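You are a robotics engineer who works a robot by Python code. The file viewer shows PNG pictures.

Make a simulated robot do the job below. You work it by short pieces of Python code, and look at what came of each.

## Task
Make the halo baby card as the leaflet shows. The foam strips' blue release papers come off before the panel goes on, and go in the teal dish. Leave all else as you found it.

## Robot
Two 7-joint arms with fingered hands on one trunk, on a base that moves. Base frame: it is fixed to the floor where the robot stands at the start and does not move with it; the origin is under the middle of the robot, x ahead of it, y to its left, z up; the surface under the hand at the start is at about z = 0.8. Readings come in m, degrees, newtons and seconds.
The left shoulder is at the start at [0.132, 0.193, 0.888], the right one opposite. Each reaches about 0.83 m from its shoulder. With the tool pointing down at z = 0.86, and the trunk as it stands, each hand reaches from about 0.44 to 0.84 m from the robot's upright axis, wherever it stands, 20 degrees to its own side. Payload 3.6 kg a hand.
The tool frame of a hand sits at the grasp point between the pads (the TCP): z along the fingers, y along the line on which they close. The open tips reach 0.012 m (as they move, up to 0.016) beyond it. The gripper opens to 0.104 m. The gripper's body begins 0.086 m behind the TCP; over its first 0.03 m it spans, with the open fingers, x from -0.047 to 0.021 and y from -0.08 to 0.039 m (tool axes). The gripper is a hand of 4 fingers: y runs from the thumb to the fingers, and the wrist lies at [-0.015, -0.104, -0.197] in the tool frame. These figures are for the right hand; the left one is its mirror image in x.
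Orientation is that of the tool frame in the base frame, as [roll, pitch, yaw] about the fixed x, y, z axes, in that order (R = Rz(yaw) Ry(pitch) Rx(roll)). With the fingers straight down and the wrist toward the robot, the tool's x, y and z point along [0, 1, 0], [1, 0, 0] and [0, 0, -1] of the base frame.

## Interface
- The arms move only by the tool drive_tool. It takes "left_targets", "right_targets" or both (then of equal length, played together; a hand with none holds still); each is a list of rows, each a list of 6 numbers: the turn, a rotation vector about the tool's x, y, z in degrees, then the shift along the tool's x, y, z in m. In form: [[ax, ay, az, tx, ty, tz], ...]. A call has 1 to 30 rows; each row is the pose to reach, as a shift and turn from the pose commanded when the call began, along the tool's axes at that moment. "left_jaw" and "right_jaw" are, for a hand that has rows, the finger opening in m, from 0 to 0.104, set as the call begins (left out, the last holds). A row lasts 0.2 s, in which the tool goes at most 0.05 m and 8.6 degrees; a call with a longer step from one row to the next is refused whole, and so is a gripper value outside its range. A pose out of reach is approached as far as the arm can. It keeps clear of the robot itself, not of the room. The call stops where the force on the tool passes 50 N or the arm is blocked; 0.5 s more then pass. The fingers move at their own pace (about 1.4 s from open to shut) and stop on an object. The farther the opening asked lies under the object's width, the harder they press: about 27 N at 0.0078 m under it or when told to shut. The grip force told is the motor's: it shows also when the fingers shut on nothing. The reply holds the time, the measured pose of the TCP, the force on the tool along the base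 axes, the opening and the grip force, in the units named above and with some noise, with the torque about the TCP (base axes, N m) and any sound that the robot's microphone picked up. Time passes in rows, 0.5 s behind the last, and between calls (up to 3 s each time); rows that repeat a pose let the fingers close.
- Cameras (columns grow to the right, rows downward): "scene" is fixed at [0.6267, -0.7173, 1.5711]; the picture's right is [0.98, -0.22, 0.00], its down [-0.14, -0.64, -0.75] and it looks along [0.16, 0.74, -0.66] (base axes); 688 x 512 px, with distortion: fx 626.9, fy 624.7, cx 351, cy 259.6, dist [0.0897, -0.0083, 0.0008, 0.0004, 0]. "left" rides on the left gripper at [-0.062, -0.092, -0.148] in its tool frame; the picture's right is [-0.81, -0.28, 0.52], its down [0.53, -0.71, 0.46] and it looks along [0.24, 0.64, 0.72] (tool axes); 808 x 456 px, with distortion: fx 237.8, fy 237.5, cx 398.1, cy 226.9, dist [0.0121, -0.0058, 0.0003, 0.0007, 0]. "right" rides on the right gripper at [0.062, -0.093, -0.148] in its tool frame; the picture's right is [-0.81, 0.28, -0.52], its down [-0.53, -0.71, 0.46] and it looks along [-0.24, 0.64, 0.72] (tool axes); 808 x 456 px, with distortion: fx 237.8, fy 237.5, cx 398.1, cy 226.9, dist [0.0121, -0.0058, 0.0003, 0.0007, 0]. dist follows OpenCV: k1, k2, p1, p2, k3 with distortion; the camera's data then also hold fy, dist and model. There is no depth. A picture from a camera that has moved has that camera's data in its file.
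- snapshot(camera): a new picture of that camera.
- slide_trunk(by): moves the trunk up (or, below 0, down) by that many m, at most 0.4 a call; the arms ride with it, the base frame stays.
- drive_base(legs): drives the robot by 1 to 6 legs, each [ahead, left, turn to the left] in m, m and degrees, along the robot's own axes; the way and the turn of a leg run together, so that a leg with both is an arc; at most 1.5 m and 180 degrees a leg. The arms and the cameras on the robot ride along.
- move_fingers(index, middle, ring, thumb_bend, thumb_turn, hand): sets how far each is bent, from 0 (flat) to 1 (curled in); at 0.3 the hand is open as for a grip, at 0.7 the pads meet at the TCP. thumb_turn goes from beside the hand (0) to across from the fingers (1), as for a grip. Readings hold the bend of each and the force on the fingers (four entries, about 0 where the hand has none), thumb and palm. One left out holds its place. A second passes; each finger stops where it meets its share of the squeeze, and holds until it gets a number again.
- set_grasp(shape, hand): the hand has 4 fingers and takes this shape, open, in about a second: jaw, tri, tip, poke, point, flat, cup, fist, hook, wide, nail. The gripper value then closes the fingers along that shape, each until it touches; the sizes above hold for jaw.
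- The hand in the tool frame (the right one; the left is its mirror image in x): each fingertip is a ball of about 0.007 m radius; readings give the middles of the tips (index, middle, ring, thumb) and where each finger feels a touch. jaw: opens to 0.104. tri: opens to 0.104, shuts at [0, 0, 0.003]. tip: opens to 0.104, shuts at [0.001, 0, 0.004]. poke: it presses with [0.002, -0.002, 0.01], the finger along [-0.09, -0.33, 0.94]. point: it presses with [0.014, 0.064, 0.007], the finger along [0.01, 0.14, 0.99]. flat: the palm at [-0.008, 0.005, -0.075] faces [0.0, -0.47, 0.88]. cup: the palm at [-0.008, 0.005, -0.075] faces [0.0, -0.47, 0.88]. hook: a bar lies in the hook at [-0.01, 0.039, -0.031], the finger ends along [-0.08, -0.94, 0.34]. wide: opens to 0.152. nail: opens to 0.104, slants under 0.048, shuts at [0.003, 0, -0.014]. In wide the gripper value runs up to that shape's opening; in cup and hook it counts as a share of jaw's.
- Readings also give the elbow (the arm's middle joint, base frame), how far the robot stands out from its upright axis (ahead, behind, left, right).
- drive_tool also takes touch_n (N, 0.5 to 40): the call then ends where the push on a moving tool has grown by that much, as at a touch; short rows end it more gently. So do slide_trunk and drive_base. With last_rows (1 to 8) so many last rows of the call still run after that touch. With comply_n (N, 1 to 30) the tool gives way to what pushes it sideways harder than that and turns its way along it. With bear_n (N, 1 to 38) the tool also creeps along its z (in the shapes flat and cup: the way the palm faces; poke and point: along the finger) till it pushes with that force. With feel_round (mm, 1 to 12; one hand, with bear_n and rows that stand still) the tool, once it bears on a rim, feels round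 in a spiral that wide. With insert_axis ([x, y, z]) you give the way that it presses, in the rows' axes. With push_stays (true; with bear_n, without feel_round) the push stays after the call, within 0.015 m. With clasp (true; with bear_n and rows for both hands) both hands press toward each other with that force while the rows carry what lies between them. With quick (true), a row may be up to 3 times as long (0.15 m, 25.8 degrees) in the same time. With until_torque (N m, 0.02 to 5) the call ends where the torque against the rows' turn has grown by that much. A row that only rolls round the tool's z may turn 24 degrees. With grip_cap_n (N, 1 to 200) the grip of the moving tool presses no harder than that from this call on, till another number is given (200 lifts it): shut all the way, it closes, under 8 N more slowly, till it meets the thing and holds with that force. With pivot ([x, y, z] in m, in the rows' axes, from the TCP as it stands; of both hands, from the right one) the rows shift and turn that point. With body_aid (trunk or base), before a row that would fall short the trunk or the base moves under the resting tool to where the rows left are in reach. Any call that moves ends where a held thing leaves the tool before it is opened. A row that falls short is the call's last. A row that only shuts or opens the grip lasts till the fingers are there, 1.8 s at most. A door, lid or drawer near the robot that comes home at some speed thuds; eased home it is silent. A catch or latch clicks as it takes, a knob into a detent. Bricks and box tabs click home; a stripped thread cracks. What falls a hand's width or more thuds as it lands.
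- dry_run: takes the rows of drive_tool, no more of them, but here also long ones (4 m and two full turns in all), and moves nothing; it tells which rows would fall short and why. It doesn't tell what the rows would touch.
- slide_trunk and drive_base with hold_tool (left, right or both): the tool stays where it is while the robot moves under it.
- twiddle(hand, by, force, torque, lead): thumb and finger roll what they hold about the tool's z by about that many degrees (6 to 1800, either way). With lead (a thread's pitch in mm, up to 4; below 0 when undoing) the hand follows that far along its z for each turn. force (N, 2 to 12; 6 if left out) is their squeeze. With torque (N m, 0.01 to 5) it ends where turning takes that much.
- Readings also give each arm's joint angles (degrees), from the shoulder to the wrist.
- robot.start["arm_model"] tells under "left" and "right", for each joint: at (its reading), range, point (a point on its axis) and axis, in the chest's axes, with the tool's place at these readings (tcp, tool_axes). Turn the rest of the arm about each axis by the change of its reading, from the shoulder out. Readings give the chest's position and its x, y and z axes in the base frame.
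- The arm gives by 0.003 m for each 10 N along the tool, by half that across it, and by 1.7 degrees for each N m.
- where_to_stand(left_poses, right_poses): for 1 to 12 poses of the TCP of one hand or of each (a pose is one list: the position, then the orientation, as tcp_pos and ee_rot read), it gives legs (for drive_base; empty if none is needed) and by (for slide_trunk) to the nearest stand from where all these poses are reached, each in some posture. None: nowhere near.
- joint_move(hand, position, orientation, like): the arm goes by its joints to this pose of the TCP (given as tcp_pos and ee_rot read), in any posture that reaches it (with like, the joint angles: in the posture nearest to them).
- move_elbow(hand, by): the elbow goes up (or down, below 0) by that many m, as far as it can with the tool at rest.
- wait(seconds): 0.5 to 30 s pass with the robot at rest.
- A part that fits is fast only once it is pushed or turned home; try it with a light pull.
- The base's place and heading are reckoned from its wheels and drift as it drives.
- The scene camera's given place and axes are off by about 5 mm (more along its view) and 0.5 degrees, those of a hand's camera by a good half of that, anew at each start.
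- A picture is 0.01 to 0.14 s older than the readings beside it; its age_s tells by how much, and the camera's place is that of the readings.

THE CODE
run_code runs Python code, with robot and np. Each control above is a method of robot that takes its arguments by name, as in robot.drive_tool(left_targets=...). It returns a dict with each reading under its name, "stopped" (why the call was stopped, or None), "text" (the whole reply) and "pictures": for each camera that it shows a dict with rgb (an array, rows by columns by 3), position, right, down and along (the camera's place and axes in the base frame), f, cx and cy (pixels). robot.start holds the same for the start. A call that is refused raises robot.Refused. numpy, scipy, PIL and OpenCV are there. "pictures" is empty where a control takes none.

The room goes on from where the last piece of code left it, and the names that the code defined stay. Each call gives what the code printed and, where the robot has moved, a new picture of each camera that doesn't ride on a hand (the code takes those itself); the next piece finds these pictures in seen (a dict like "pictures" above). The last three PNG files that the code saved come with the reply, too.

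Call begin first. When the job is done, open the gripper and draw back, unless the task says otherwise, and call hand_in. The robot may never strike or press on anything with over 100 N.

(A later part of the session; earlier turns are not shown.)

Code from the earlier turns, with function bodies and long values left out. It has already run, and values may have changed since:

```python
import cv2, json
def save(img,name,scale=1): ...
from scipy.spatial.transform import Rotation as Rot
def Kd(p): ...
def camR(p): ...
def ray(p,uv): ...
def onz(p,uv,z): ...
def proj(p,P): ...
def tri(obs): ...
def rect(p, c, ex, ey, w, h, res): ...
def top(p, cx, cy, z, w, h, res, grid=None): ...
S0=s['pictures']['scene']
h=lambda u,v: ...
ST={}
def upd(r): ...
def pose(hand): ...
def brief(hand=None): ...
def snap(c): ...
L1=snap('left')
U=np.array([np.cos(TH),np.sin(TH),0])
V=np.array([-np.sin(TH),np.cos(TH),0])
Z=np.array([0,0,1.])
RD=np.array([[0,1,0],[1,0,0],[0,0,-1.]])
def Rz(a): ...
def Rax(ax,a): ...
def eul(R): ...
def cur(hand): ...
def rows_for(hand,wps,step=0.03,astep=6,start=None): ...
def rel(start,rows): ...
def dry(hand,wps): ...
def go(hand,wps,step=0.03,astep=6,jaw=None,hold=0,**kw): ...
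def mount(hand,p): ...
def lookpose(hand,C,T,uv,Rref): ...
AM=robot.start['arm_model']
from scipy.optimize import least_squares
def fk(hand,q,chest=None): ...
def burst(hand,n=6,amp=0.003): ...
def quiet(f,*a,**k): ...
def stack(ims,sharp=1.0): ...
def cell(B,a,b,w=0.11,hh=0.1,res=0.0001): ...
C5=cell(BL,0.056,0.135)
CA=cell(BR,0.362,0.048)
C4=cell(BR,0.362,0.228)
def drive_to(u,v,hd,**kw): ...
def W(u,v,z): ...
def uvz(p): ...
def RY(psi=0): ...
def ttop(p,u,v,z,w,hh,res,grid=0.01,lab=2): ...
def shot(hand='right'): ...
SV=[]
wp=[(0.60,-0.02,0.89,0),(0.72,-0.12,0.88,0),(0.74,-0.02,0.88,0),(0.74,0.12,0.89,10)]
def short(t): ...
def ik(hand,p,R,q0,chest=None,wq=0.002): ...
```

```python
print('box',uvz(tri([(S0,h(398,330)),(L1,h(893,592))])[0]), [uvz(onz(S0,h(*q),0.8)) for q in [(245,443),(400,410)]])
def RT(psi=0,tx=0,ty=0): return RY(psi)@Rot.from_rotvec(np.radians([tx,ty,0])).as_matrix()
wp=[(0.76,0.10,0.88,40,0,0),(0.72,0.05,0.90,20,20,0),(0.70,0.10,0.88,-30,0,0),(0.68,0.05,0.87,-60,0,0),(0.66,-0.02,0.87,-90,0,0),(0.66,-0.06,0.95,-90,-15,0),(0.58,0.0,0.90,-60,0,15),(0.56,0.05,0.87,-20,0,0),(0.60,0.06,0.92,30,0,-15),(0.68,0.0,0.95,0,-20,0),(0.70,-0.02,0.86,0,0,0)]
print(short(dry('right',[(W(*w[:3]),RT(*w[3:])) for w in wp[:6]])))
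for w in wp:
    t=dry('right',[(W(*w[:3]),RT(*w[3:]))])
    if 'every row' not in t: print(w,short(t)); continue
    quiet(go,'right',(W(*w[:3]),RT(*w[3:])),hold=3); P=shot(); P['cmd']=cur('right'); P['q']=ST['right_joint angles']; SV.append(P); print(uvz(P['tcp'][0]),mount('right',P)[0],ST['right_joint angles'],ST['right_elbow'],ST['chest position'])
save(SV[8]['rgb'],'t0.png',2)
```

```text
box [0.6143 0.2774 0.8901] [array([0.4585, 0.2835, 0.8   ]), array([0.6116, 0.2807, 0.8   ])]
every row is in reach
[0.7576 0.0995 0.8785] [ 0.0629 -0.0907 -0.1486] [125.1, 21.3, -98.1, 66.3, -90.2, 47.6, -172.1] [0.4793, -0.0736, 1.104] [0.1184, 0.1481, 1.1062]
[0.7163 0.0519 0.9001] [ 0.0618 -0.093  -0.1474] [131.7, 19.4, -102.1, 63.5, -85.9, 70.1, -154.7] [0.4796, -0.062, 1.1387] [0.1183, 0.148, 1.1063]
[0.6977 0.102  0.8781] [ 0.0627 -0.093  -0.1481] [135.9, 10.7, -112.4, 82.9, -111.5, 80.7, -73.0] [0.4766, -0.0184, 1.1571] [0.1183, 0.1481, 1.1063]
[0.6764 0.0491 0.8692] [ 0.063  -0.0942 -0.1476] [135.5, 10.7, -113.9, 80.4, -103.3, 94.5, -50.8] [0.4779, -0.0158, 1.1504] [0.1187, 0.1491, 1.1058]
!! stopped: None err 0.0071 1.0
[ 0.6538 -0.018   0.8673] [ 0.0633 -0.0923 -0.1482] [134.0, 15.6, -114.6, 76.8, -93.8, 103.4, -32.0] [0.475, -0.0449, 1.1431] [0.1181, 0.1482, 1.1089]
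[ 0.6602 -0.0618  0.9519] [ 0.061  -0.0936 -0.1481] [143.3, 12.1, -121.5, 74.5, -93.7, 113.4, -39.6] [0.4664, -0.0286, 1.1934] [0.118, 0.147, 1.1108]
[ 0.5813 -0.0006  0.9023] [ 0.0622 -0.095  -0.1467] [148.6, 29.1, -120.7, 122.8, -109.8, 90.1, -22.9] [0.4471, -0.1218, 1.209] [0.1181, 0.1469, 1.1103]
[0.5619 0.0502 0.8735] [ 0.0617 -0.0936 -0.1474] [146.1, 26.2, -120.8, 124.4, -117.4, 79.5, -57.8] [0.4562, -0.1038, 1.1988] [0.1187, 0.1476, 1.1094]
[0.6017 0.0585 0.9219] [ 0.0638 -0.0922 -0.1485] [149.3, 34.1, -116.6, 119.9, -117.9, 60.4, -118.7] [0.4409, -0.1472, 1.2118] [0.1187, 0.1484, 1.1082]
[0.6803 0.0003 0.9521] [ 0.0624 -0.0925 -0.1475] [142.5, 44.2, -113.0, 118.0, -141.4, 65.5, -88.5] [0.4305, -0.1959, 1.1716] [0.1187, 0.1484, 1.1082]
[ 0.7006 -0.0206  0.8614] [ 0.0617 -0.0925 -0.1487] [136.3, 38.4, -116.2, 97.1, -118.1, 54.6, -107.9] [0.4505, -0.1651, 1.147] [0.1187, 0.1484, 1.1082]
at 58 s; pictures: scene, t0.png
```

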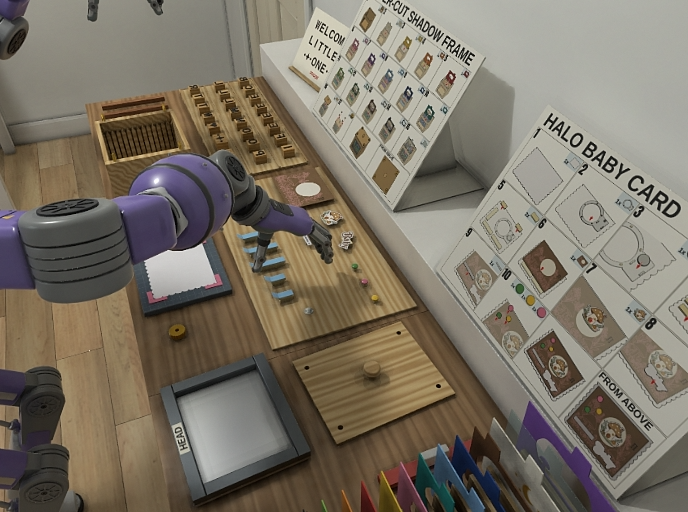

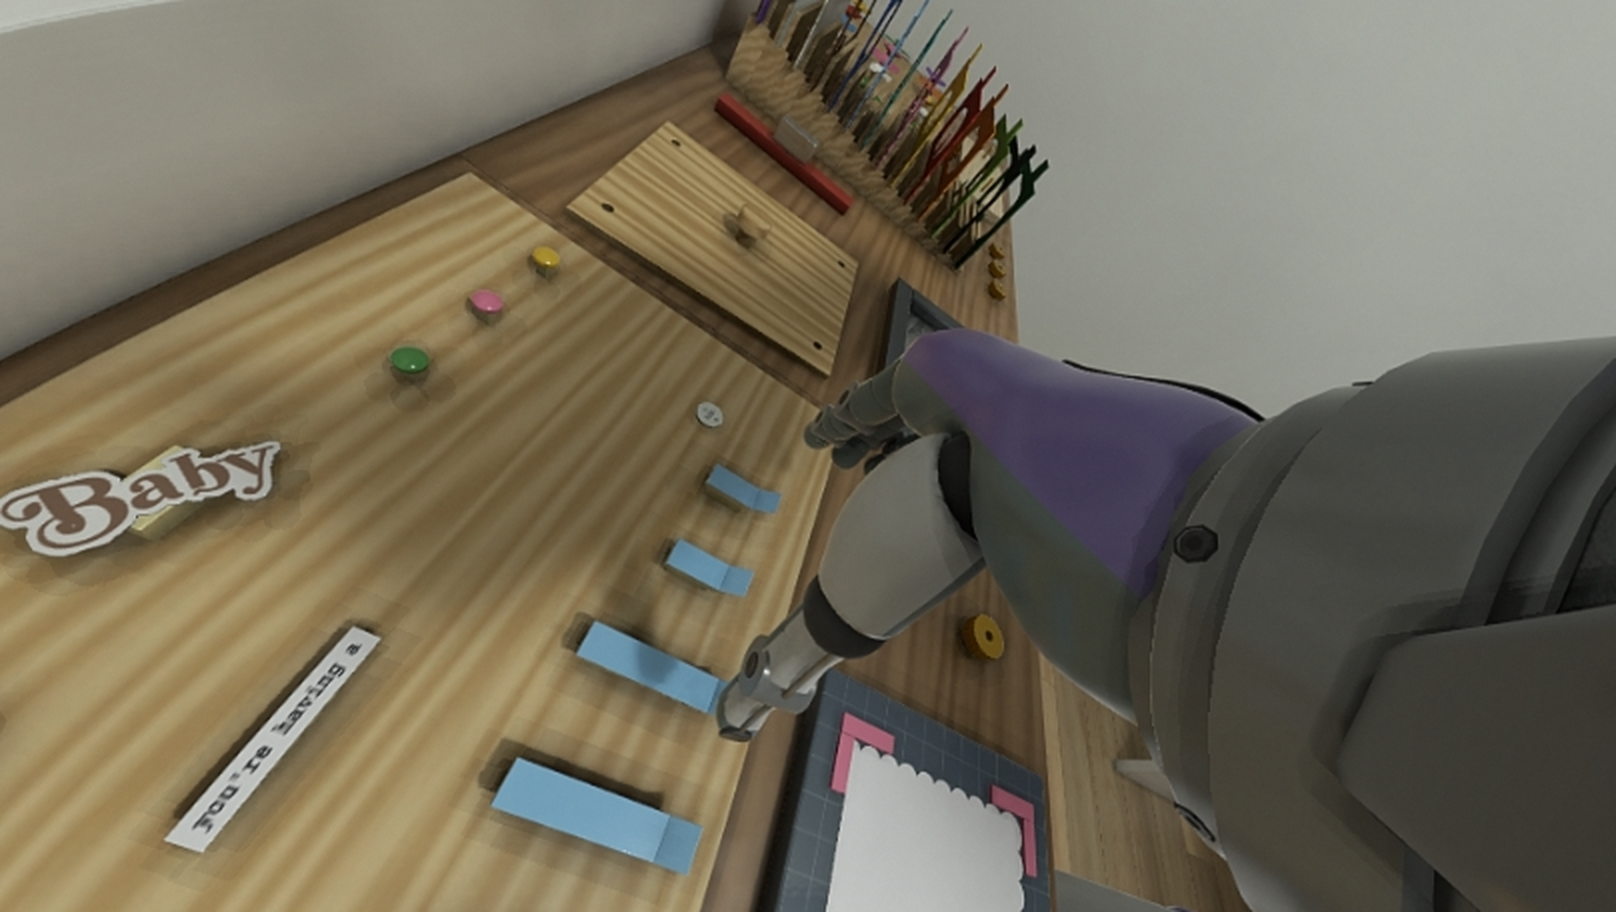

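```python
# mask of the hand in the right camera (jaw open)
def handmask():
    m=np.zeros((456,808),np.uint8)
    cv2.fillPoly(m,[np.array([(395,215),(420,180),(470,155),(640,170),(808,160),(808,456),(595,456),(555,360),(490,300),(440,340),(385,380),(348,375),(352,335),(398,280),(410,240)],np.int32)],255)
    return cv2.dilate(m,np.ones((9,9),np.uint8))
HM=handmask()
def rect_mask(P,*a):
    Q=dict(P); m=255-HM; m[:3]=0;m[-3:]=0;m[:,:3]=0;m[:,-3:]=0; Q['rgb']=m; return rect(Q,*a)
res=0.0005; cu,cv_,zz,ww,hh=0.66,0.08,0.813,0.6,0.46
args=(W(cu,cv_,zz),-V,-U,ww,hh,res)
TI=[cv2.cvtColor(rect(P,*args),cv2.COLOR_RGB2LAB).astype(np.float32) for P in SV]; TM=[rect_mask(P,*args)>250 for P in SV]
Hh,Ww=TM[0].shape
def topx(P,xy): return proj(P,W(cu-(xy[1]-Hh/2)*res,cv_-(xy[0]-Ww/2)*res,zz))[0]
tracks=[];taken=np.zeros((Hh,Ww),np.uint8);pr=9;sr=22
def gsd(P,xy):
    a=topx(P,xy);J=np.array([topx(P,(xy[0]+1,xy[1]))-a,topx(P,(xy[0],xy[1]+1))-a]); return np.linalg.svd(J)[1][1]
for i in range(len(SV)):
    g=cv2.GaussianBlur(TI[i],(0,0),1.2)
    e=sum(cv2.cornerMinEigenVal(np.ascontiguousarray(g[...,c]),9) for c in range(3))
    mk=cv2.erode(TM[i].astype(np.uint8),np.ones((25,25),np.uint8))&(taken==0)
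    e=e*mk; pk=(e==cv2.dilate(e,np.ones((15,15))))&(e>6)
    for y,x in zip(*np.nonzero(pk)):
        if min(x,y,Ww-x,Hh-y)<pr+sr+2 or gsd(SV[i],(x,y))<0.45: continue
        tp=g[y-pr:y+pr+1,x-pr:x+pr+1]; tr={i:topx(SV[i],(x,y))}
        for j in range(len(SV)):
            if j==i or not TM[j][y-pr:y+pr+1,x-pr:x+pr+1].all() or gsd(SV[j],(x,y))<0.35: continue
            w=cv2.GaussianBlur(TI[j][y-pr-sr:y+pr+sr+1,x-pr-sr:x+pr+sr+1],(0,0),1.0)
            c=cv2.matchTemplate(w,tp,cv2.TM_CCOEFF_NORMED); _,mx,_,(a,b)=cv2.minMaxLoc(c)
            if mx<0.9 or a in(0,2*sr) or b in (0,2*sr): continue
            c2=c.copy(); c2[max(0,b-5):b+6,max(0,a-5):a+6]=0
            if c2.max()>mx-0.04: continue
            da=0.5*(c[b,a-1]-c[b,a+1])/(c[b,a-1]-2*c[b,a]+c[b,a+1]); db=0.5*(c[b-1,a]-c[b+1,a])/(c[b-1,a]-2*c[b,a]+c[b+1,a])
            tr[j]=topx(SV[j],(x+a+da-sr,y+b+db-sr))
        if len(tr)>=3: tracks.append(tr); cv2.circle(taken,(int(x),int(y)),6,1,-1)
print(len(tracks),[sum(j in t for t in tracks) for j in range(len(SV))])
X0=[];keep=[]
for t in tracks:
    X,e=tri([(SV[j],t[j]) for j in t])
    if max(e)<0.004 and 0.79<X[2]<0.835: X0.append(X);keep.append(t)
print(len(keep))
obs=[(k,j,t[j]) for k,t in enumerate(keep) for j in t]
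ok=np.array([o[0] for o in obs]);oj=np.array([o[1] for o in obs]);K,d=Kd(SV[0])
on=cv2.undistortPoints(np.array([o[2] for o in obs]).reshape(-1,1,2),K,d).reshape(-1,2)
from scipy.sparse import lil_matrix
NV=len(SV);CP=np.array([P['position'] for P in SV]);CR=np.array([camR(P) for P in SV])
def ba(sp,sa,CP=CP,CR=CR):
    def f(x):
        m=x[:6];c=x[6:6+6*NV].reshape(NV,6);X=x[6+6*NV:].reshape(-1,3)
        Rc=CR@Rot.from_rotvec(m[3:]+c[:,3:]).as_matrix(); pc=CP+CR@m[:3]+c[:,:3]
        Q=np.einsum('nij,ni->nj',Rc[oj],X[ok]-pc[oj])
        r=(Q[:,:2]/Q[:,2:]-on)*238/0.3
        r=r/np.sqrt(np.sqrt(1+(r**2).sum(1,keepdims=True)/2))
        return np.r_[r.ravel(),(c[:,:3]/sp).ravel(),(c[:,3:]/sa).ravel(),m[:3]/0.004,m[3:]/0.008]
    x0=np.r_[np.zeros(6+6*NV),np.array(X0).ravel()]
    n=len(f(x0));S=lil_matrix((n,len(x0)))
    for i in range(len(ok)):
        for a in (2*i,2*i+1): S[a,:6]=1;S[a,6+6*oj[i]:12+6*oj[i]]=1;S[a,6+6*NV+3*ok[i]:9+6*NV+3*ok[i]]=1
    S[2*len(ok):,:6+6*NV]=1
    s=least_squares(f,x0,jac_sparsity=S,x_scale='jac',max_nfev=60,tr_options={'atol':1e-10,'btol':1e-10})
    return s
s=ba(0.0007,0.002); print(s.cost,len(ok),np.median(np.abs(s.fun[:2*len(ok)]))*0.3)
print('mount',s.x[:3]*1000,np.degrees(s.x[3:6]))
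c=s.x[6:6+6*NV].reshape(NV,6)
cn=np.array([0.062,-0.093,-0.148])
for j in range(NV):
    P=SV[j]; print(j,c[j,:3]*1000,np.degrees(c[j,3:]),' tcp-based minus given',(P['tcp'][0]+P['tcp'][1]@cn-P['position'])*1000)
```

```text
640 [187, 165, 305, 280, 301, 392, 242, 171, 123, 43, 249, 176, 73, 224, 298]
623
3537.3265568754855 3137 0.11102750250097775
mount [-1.4841 -0.0889 -2.0212] [ 0.1278  0.1355 -0.2606]
0 [-0.1456 -0.5621  0.2478] [0.0447 0.1674 0.0483]  tcp-based minus given [-0.5413 -2.5861  0.4   ]
1 [-1.1179 -0.9543  0.9016] [0.2121 0.0026 0.0148]  tcp-based minus given [-0.7639 -1.3179  1.6621]
2 [ 0.2015  0.829  -0.2927] [-0.068  -0.0865 -0.0539]  tcp-based minus given [-1.2413 -0.2861 -0.2   ]
3 [0.1392 0.1586 0.4832] [-0.0527 -0.1339 -0.0134]  tcp-based minus given [-2.2178 -0.8089  1.5971]
4 [-0.3343 -0.2132 -0.4621] [0.0283 0.0287 0.0342]  tcp-based minus given [-0.8265 -2.301  -0.5552]
5 [-0.054   0.3481 -1.412 ] [-0.0394 -0.0114  0.0955]  tcp-based minus given [0.0746 0.3149 0.6095]
6 [ 0.1155 -0.4952  0.1963] [-0.0363  0.0386  0.0547]  tcp-based minus given [-0.254  -0.6005 -0.0974]
7 [-0.448  -0.077   0.1229] [ 0.0255 -0.0928 -0.0215]  tcp-based minus given [-0.0363 -1.5112  0.4265]
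8 [-0.3549  0.3492  0.0848] [-0.034  -0.0592  0.0083]  tcp-based minus given [-1.4323  0.4923 -0.1774]
9 [0.3938 0.563  0.2804] [-0.0544 -0.0397  0.0064]  tcp-based minus given [ 1.122  -0.4012  0.0368]
10 [ 0.8671 -0.0617  0.6464] [ 0.0888  0.1287 -0.0636]  tcp-based minus given [ 0.9339 -1.8733  1.2342]
11 [-0.0268  0.3103 -0.7009] [-0.08    0.0109 -0.066 ]  tcp-based minus given [0.6317 0.1958 0.5873]
12 [ 0.2863 -0.003   0.2288] [0.0077 0.0996 0.0913]  tcp-based minus given [ 0.5727 -1.9653 -0.0214]
13 [-0.0314 -0.2914  0.7048] [0.0632 0.0622 0.0034]  tcp-based minus given [-0.5625 -0.5343  0.299 ]
14 [ 0.5447  0.1287 -1.0222] [-0.0982 -0.1081 -0.1544]  tcp-based minus given [-0.5484  0.1771 -0.681 ]
at 58 s; pictures: none, as the robot has not moved
```

```python
CPt=np.array([P['tcp'][0]+P['tcp'][1]@cn for P in SV])
for w in (0,0.3,0.5,1):
    s2=ba(0.0007,0.002,CP=CP*(1-w)+CPt*w); c2=s2.x[6:6+6*NV].reshape(NV,6); print(w,round(s2.cost,1),s2.x[:3]*1000,np.degrees(s2.x[3:6]),c2[:,:3].std(0)*1000)
    if w==0.3: sb=s2
Xs=np.array([uvz(x) for x in sb.x[6+6*NV:].reshape(-1,3)])
def zin(u0,u1,v0,v1):
    m=(Xs[:,0]>u0)&(Xs[:,0]<u1)&(Xs[:,1]>v0)&(Xs[:,1]<v1); return m.sum(),np.percentile(Xs[m,2],[15,50,85]) if m.any() else None
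for n,b in dict(panel=(.77,.86,.18,.3),ring=(.65,.72,.21,.3),mush=(.815,.855,.098,.14),baby=(.815,.855,.015,.065),sent=(.758,.77,.05,.106),board=(.72,.75,-.1,.2),board2=(.78,.8,-.1,.15),mat=(.45,.6,0,.19),cell=(.70,.72,-.11,-.09),strips=(.65,.72,0.02,.135)).items(): print(n,zin(*b))
```

```text
0 3537.3 [-1.4841 -0.0889 -2.0212] [ 0.1278  0.1355 -0.2606] [0.4526 0.447  0.6347]
0.3 3534.0 [-1.4675  0.0831 -1.575 ] [ 0.1467  0.1143 -0.294 ] [0.4197 0.363  0.5559]
0.5 3534.4 [-1.4399  0.1728 -1.3081] [ 0.1588  0.1006 -0.3161] [0.4483 0.3934 0.5367]
1 3544.6 [-1.3697  0.3987 -0.6446] [ 0.1895  0.0665 -0.3709] [0.6441 0.6732 0.619 ]
panel (np.int64(67), array([0.8157, 0.8158, 0.8159]))
ring (np.int64(97), array([0.812 , 0.816 , 0.8167]))
mush (np.int64(2), array([0.8166, 0.8166, 0.8166]))
baby (np.int64(1), array([0.8164, 0.8164, 0.8164]))
sent (np.int64(14), array([0.8161, 0.8164, 0.8166]))
board (np.int64(0), None)
board2 (np.int64(0), None)
mat (np.int64(75), array([0.8112, 0.8129, 0.8138]))
cell (np.int64(0), None)
strips (np.int64(141), array([0.8065, 0.8131, 0.8196]))
at 58 s; pictures: none, as the robot has not moved
```

```python
MC=sb.x[:6].copy(); cB=sb.x[6:6+6*NV].reshape(NV,6)
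def fix(P,c=None):
    Q=dict(P); R0=camR(P); p=0.7*np.array(P['position'])+0.3*(P['tcp'][0]+P['tcp'][1]@cn)
    Q['tcpb']=p-P['tcp'][1]@cn
    c=np.zeros(6) if c is None else c
    Rc=R0@Rot.from_rotvec(MC[3:]+c[3:]).as_matrix(); Q['position']=p+R0@MC[:3]+c[:3]
    Q['right'],Q['down'],Q['along']=Rc.T; return Q
FV=[fix(P,cB[j]) for j,P in enumerate(SV)]
def look(): return fix(shot('right'))
def vis(P,u,v,z,w,hh): return (rect_mask(P,W(u,v,z),-V,-U,w,hh,0.001)>250).all()
def sweep(u,v,w,hh,z0=0.8,z1=0.826,views=None,res=0.0004):
    vs=[P for P in (views or FV) if vis(P,u,v,0.813,w*1.2,hh*1.2) and np.linalg.norm(P['position']-W(u,v,0.81))<0.31]
    zs=np.arange(z0,z1,0.0004); sc=[]
    for z in zs:
        A=np.array([cv2.GaussianBlur(rect(P,W(u,v,z),-V,-U,w,hh,res).astype(np.float32),(0,0),1) for P in vs]); A=A-A.mean((1,2),keepdims=True)
        A=A.reshape(len(vs),-1); A/=np.linalg.norm(A,axis=1,keepdims=True); sc.append((np.linalg.norm(A.mean(0))**2))
    return len(vs),round(zs[np.argmax(sc)],4),round(max(sc),3)
for n,b in dict(board=(.735,.02,.02,.06),board2=(.79,-.02,.03,.06),cell=(.71,-.1,.018,.018),cardedge=(.53,.022,.006,.05),cardtop=(.574,.1,.06,.008),pink=(.578,.025,.025,.012),mat=(.59,.1,.06,.012),stripL=(.705,.03,.018,.012),stripL2=(.705,.077,.018,.012),tab=(.645,.03,.018,.008),green=(.825,-.035,.012,.012),ring=(.685,.26,.07,.07),mush=(.833,.12,.03,.03),baby=(.835,.045,.03,.02),sent=(.764,.078,.05,.007)).items():
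    try: print(n,sweep(*b))
    except Exception as e: print(n,e)
save(np.vstack([ttop(FV[j],0.68,0.02,0.819,0.28,0.09,0.0002) for j in (2,8,14)]),'t0.png')
save(np.vstack([ttop(FV[j],0.83,0.01,0.8165,0.3,0.06,0.0002) for j in (2,7,8,14)]),'t1.png')
```

```text
board (6, np.float64(0.8068), np.float32(0.625))
board2 (5, np.float64(0.8088), np.float32(0.694))
cell (2, np.float64(0.8256), np.float32(0.503))
cardedge (4, np.float64(0.8128), np.float32(0.991))
cardtop (5, np.float64(0.8128), np.float32(0.969))
pink (5, np.float64(0.8128), np.float32(0.926))
mat (5, np.float64(0.8108), np.float32(0.668))
stripL (9, np.float64(0.82), np.float32(0.862))
stripL2 (11, np.float64(0.82), np.float32(0.876))
tab (8, np.float64(0.8244), np.float32(0.821))
green (4, np.float64(0.8164), np.float32(0.911))
ring (4, np.float64(0.816), np.float32(0.938))
mush (3, np.float64(0.8164), np.float32(0.972))
baby (4, np.float64(0.8164), np.float32(0.94))
sent (7, np.float64(0.8168), np.float32(0.905))
at 58 s; pictures: t0.png, t1.png
```

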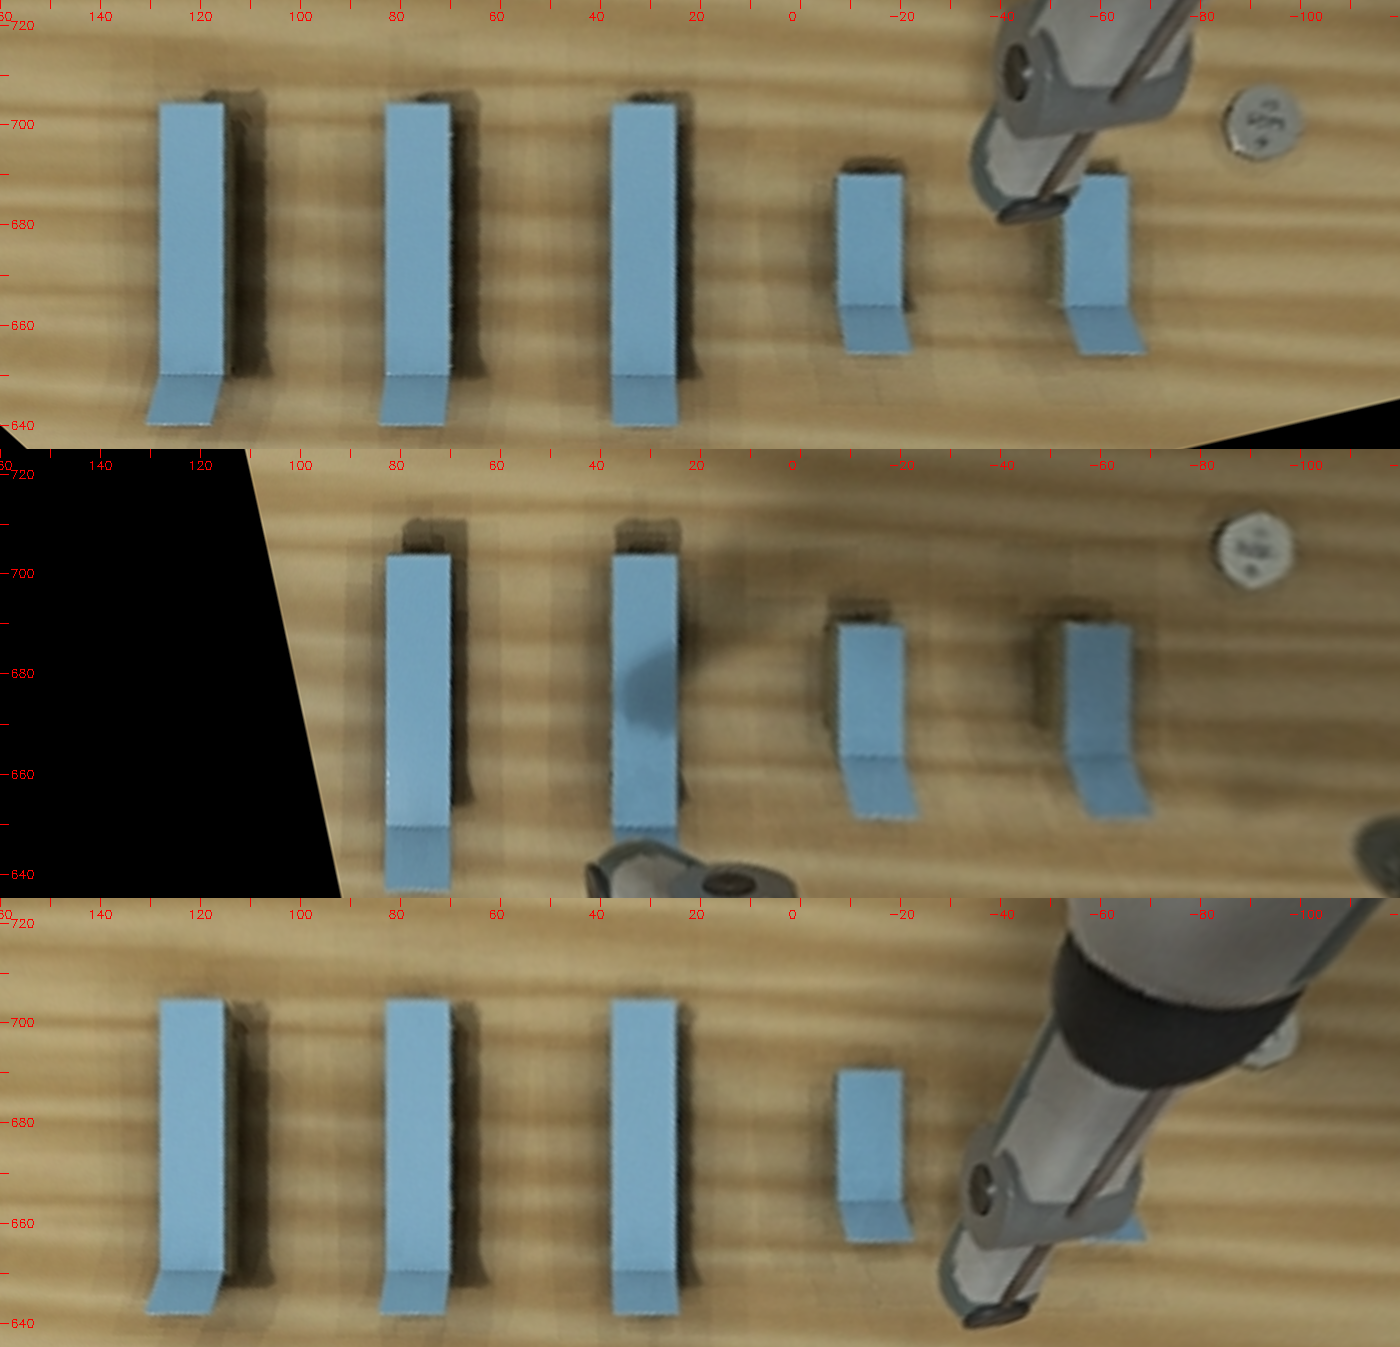

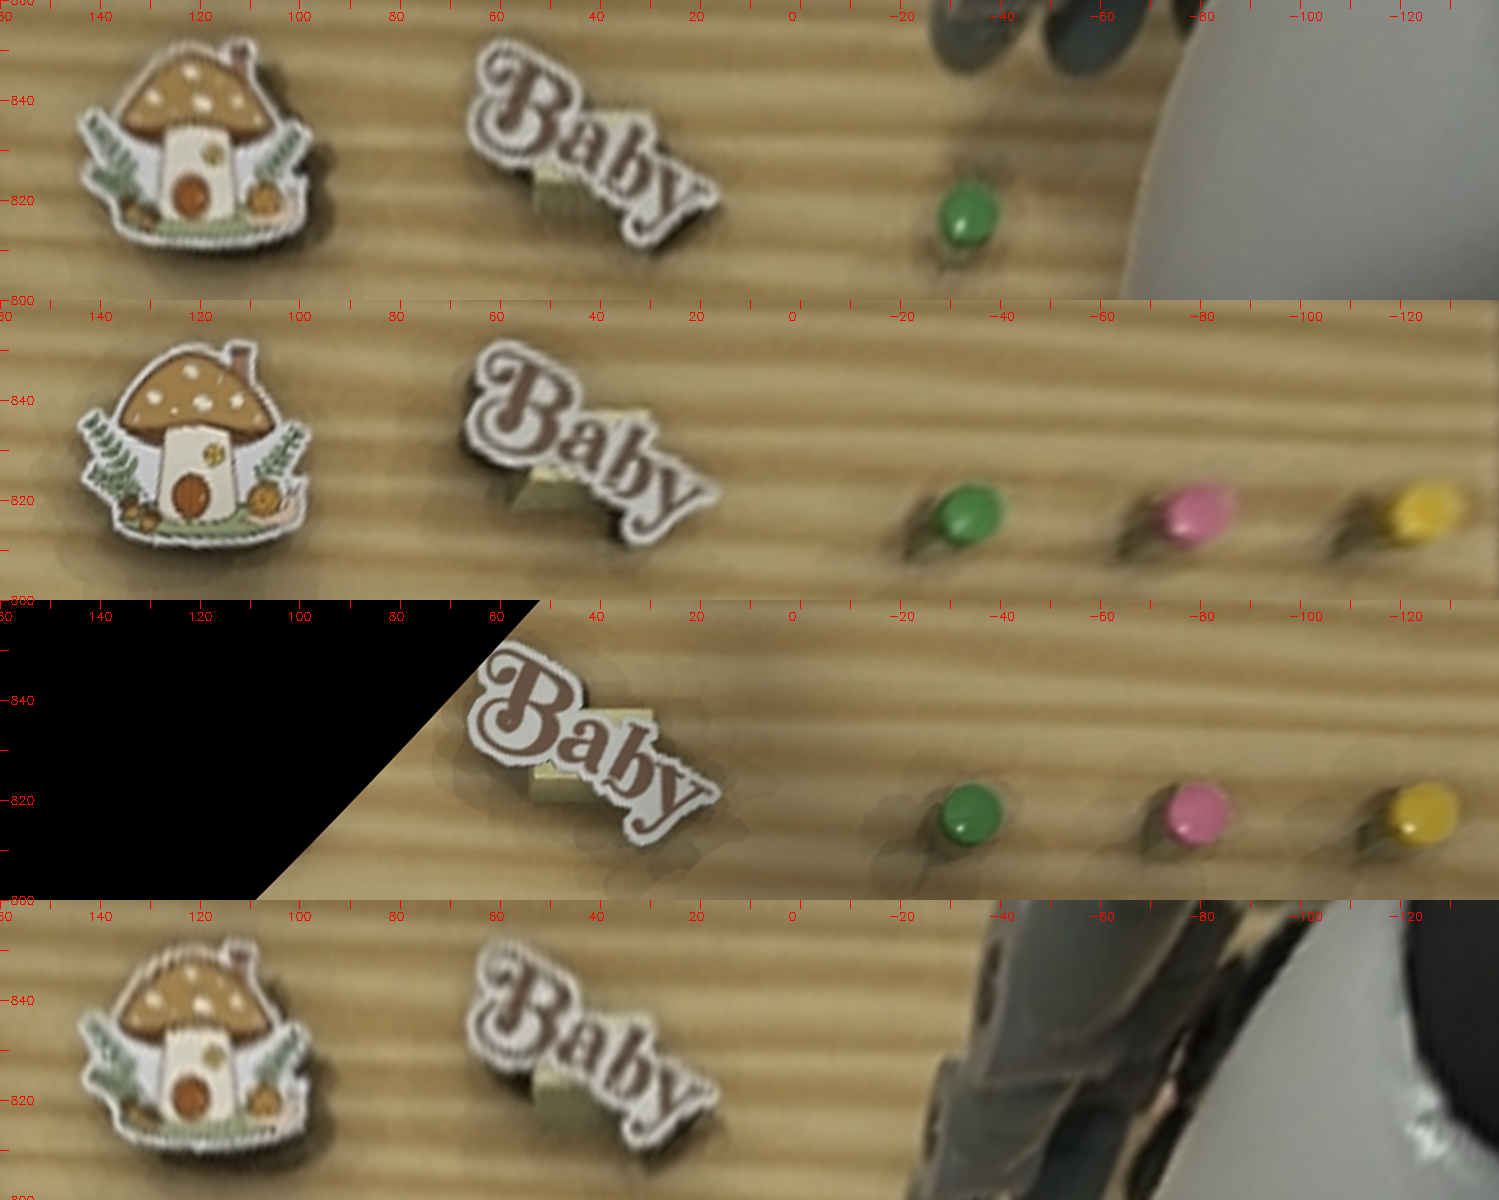

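```python
quiet(go,'right',(W(0.55,0.02,0.885),RY(0)),hold=3); PC=look()
ZC=0.8128
res=0.0002; im=rect(PC,W(0.522,0.093,ZC),-V,-U,0.16,0.13,res)
g=cv2.GaussianBlur(im,(0,0),1).astype(int); m=((g.min(2)>125)&(np.abs(g[...,0]-g[...,1])<18)).astype(np.uint8)
m=cv2.morphologyEx(m,cv2.MORPH_OPEN,np.ones((5,5),np.uint8))
cnt=max(cv2.findContours(m,cv2.RETR_EXTERNAL,cv2.CHAIN_APPROX_NONE)[0],key=len)[:,0]
print(cv2.minAreaRect(cnt))
(cx0,cy0),(w0,h0),a0=cv2.minAreaRect(cnt)
UC=0.522-(cy0-im.shape[0]/2)*res; VC=0.093-(cx0-im.shape[1]/2)*res; print('card centre',UC,VC,w0*res,h0*res,a0)
OUT=np.c_[(cnt[:,0]-cx0)*res*1000,-(cnt[:,1]-cy0)*res*1000]
v=im.copy(); cv2.drawContours(v,[cnt],-1,(255,0,0),1); save(v,'t0.png')
from scipy.ndimage import map_coordinates
from scipy.optimize import minimize
def fitaff(C,pts):
    src=np.array([[-69,54],[69,54],[66.5,-50.5],[-66.5,-50.5]],float)
    A=np.linalg.lstsq(np.c_[src,np.ones(4)],np.array(pts,float),rcond=None)[0]
    O=np.c_[OUT[::3],np.ones(len(OUT[::3]))]; sc=np.array([[70],[54],[1]])
    for sg in (8,4,2):
        G=cv2.GaussianBlur(cv2.cvtColor(C,cv2.COLOR_RGB2GRAY).astype(np.float32),(0,0),sg); G=G-cv2.GaussianBlur(G,(0,0),10); G=np.clip(G,-25,25)
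        f=lambda x:map_coordinates(G,(O@(A+x.reshape(3,2)/sc)).T[::-1],order=1).mean()
        r=minimize(f,np.zeros(6),method='Powell',bounds=[(-12,12)]*6); A=A+r.x.reshape(3,2)/sc
    return A
def cardview(C,A,dy=0,k=8):
    gx,gy=np.meshgrid(np.arange(-80,80,1/k),np.arange(64,-64,-1/k)); P=np.stack([gx,gy,np.ones_like(gx)],-1)@A
    o=cv2.remap(C,P[...,0].astype(np.float32),(P[...,1]-dy).astype(np.float32),cv2.INTER_CUBIC)
    for x,y in OUT[::6]: cv2.circle(o,(int((x+80)*k),int((64-y)*k)),1,(0,0,255),-1)
    for x in range(-70,80,10):
        cv2.putText(o,str(x),((x+80)*k-10,14),0,0.45,(255,0,0),1)
        for y in range(-60,70,10): cv2.drawMarker(o,((x+80)*k,(64-y)*k),(255,0,0),cv2.MARKER_CROSS,7,1)
    for y in range(-60,70,10): cv2.putText(o,str(y),(2,(64-y)*k+4),0,0.45,(255,0,0),1)
    return o
A5=fitaff(C5,[(272,297),(977,423),(855,872),(168,757)]); AA=fitaff(CA,[(108,207),(1014,207),(995,888),(118,888)])
print(A5,AA)
save(cardview(C5,A5),'t1.png'); save(cardview(CA,AA),'t2.png')
```

```text
((402.0, 324.5), (541.0, 700.0), 90.0)
card centre 0.5221 0.0926 0.1082 0.14 90.0
[[  5.0715   0.9302]
 [  1.1     -4.3487]
 [564.6497 591.0965]] [[  6.4583   0.0082]
 [  0.0409  -6.4487]
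 [557.2032 554.7363]]
at 60 s; pictures: scene, t0.png, t1.png, t2.png
```

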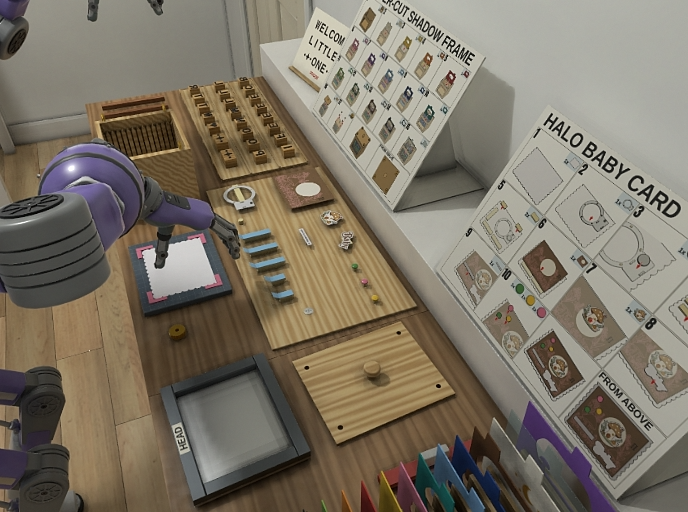

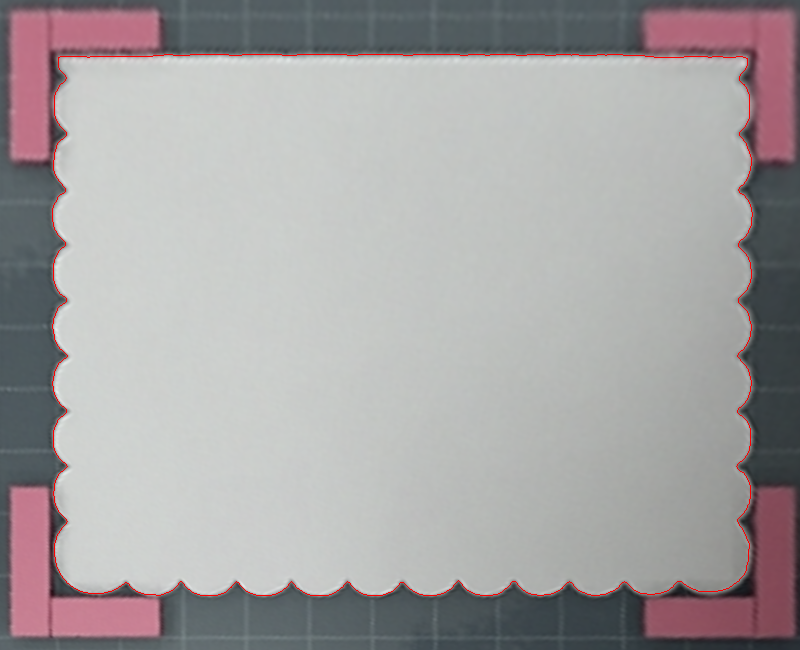

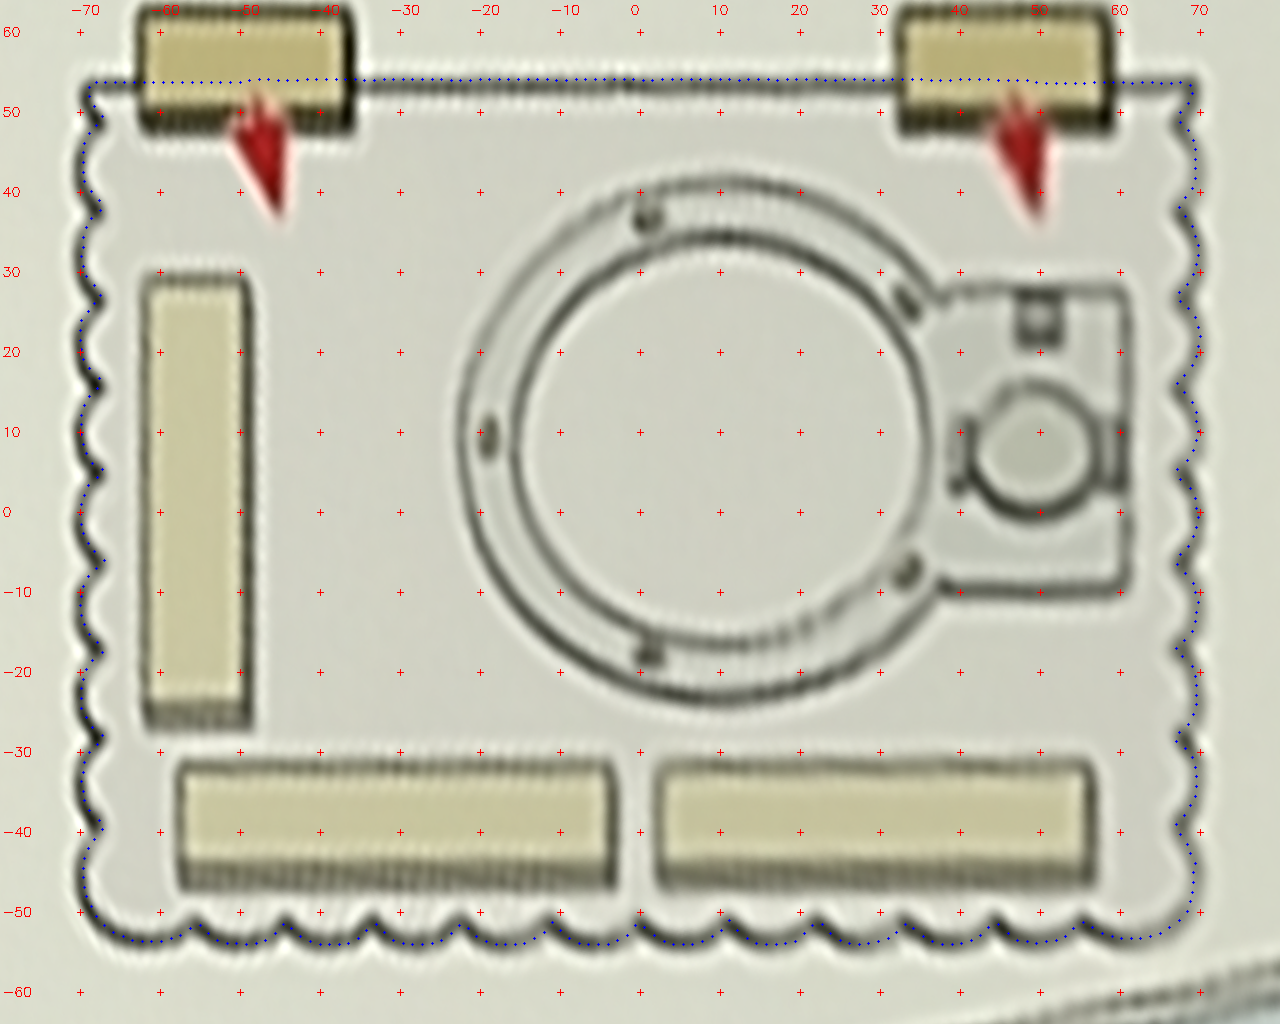

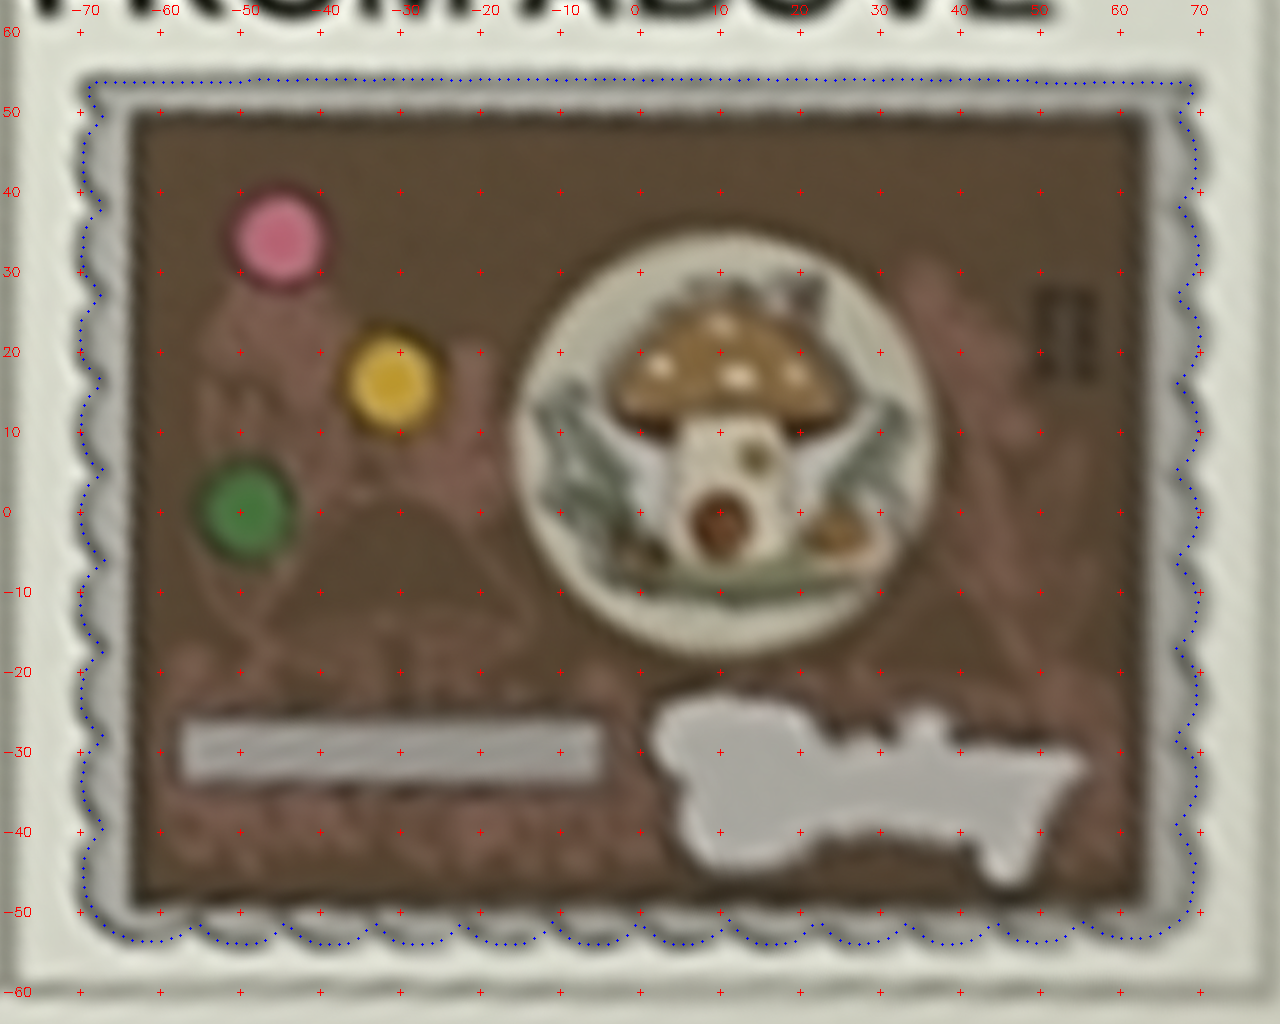

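```python
A4=fitaff(C4,[(255,290),(1005,427),(872,905),(143,778)]); save(cardview(C4,A4),'t0.png',0.8)
quiet(go,'right',(W(0.55,0.05,0.885),RY(0)),hold=1)
ims=[]
def tips_img(P,hand='right',crop=(300,170,500,400),k=3):
    im=cv2.resize(P['rgb'][crop[1]:crop[3],crop[0]:crop[2]],None,fx=k,fy=k,interpolation=cv2.INTER_CUBIC)
    pt=P.get('tcpb',P['tcp'][0]); Rt=P['tcp'][1]
    for t in list(ST[hand+'_fingertips']):
        X=pt+Rt@np.array(t); q=proj(P,X)[0]; rr=0.007*238/((X-P['position'])@np.array(P['along']))
        cv2.circle(im,(int((q[0]+.5-crop[0])*k),int((q[1]+.5-crop[1])*k)),int(rr*k),(255,0,0),1)
    return im
def jaw(hand,w,n=1,**kw):
    p,R=cur(hand); return quiet(go,hand,(p,R),jaw=w,hold=n-1,**kw)
for sh,ws in (('tip',(0.07,0.02,0.0)),('nail',(0.066,0.045,0.026,0.016,0.0))):
    r=upd(robot.set_grasp(shape=sh,hand='right'))
    for w in ws:
        jaw('right',w,2); print(sh,w,ST['right_grip_width'],ST['right_grip_force'],ST['right_fingertips'],ST['right_bend']); ims.append(tips_img(look(),crop=(340,180,470,360)))
save(np.vstack([np.hstack(ims[:4]),np.hstack(ims[4:])]),'t1.png')
```

```text
tip 0.07 0.0728 0.0 [[0.0004, 0.0421, 0.0042], [-0.009, -0.0038, -0.0464], [-0.0252, -0.0069, -0.0548], [0.0002, -0.0433, 0.0028]] [0.43, 0.93, 0.95, 0.41, 1.0]
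tip 0.02 0.0175 0.0 [[0.0003, 0.0167, 0.0039], [-0.009, -0.0038, -0.0464], [-0.0252, -0.0069, -0.0548], [0.0008, -0.019, 0.0028]] [0.62, 0.93, 0.95, 0.63, 1.0]
tip 0.0 0.0 26.8 [[0.002, 0.0024, 0.0042], [-0.0094, -0.0036, -0.0512], [-0.0255, -0.0071, -0.0584], [-0.0012, -0.006, 0.0029]] [0.7, 0.95, 0.97, 0.7, 1.0]
nail 0.066 0.0684 10.7 [[0.0001, 0.0365, 0.0008], [-0.0089, -0.0043, -0.0481], [-0.0251, -0.0072, -0.056], [0.0001, -0.0369, 0.0023]] [0.5, 0.94, 0.96, 0.48, 1.0]
nail 0.045 0.0452 0.1 [[0.0003, 0.0285, -0.0141], [-0.0088, -0.0041, -0.0467], [-0.0249, -0.006, -0.0549], [0.0013, -0.0298, -0.0156]] [0.62, 0.93, 0.95, 0.4, 1.0]
nail 0.026 0.0258 0.1 [[0.0013, 0.0195, -0.014], [-0.0088, -0.0041, -0.0467], [-0.0249, -0.006, -0.0549], [0.0019, -0.0212, -0.0145]] [0.71, 0.93, 0.95, 0.5, 1.0]
nail 0.016 0.0168 0.1 [[0.0034, 0.0159, -0.0136], [-0.0088, -0.0041, -0.0467], [-0.0249, -0.006, -0.0549], [0.0028, -0.016, -0.0153]] [0.73, 0.93, 0.95, 0.5, 1.0]
nail 0.0 0.0 27.5 [[0.0037, 0.0028, -0.0132], [-0.0089, -0.004, -0.0507], [-0.0259, -0.0071, -0.0592], [0.0016, -0.0072, -0.0153]] [0.77, 0.95, 0.97, 0.51, 1.0]
at 74 s; pictures: scene, t0.png, t1.png
```

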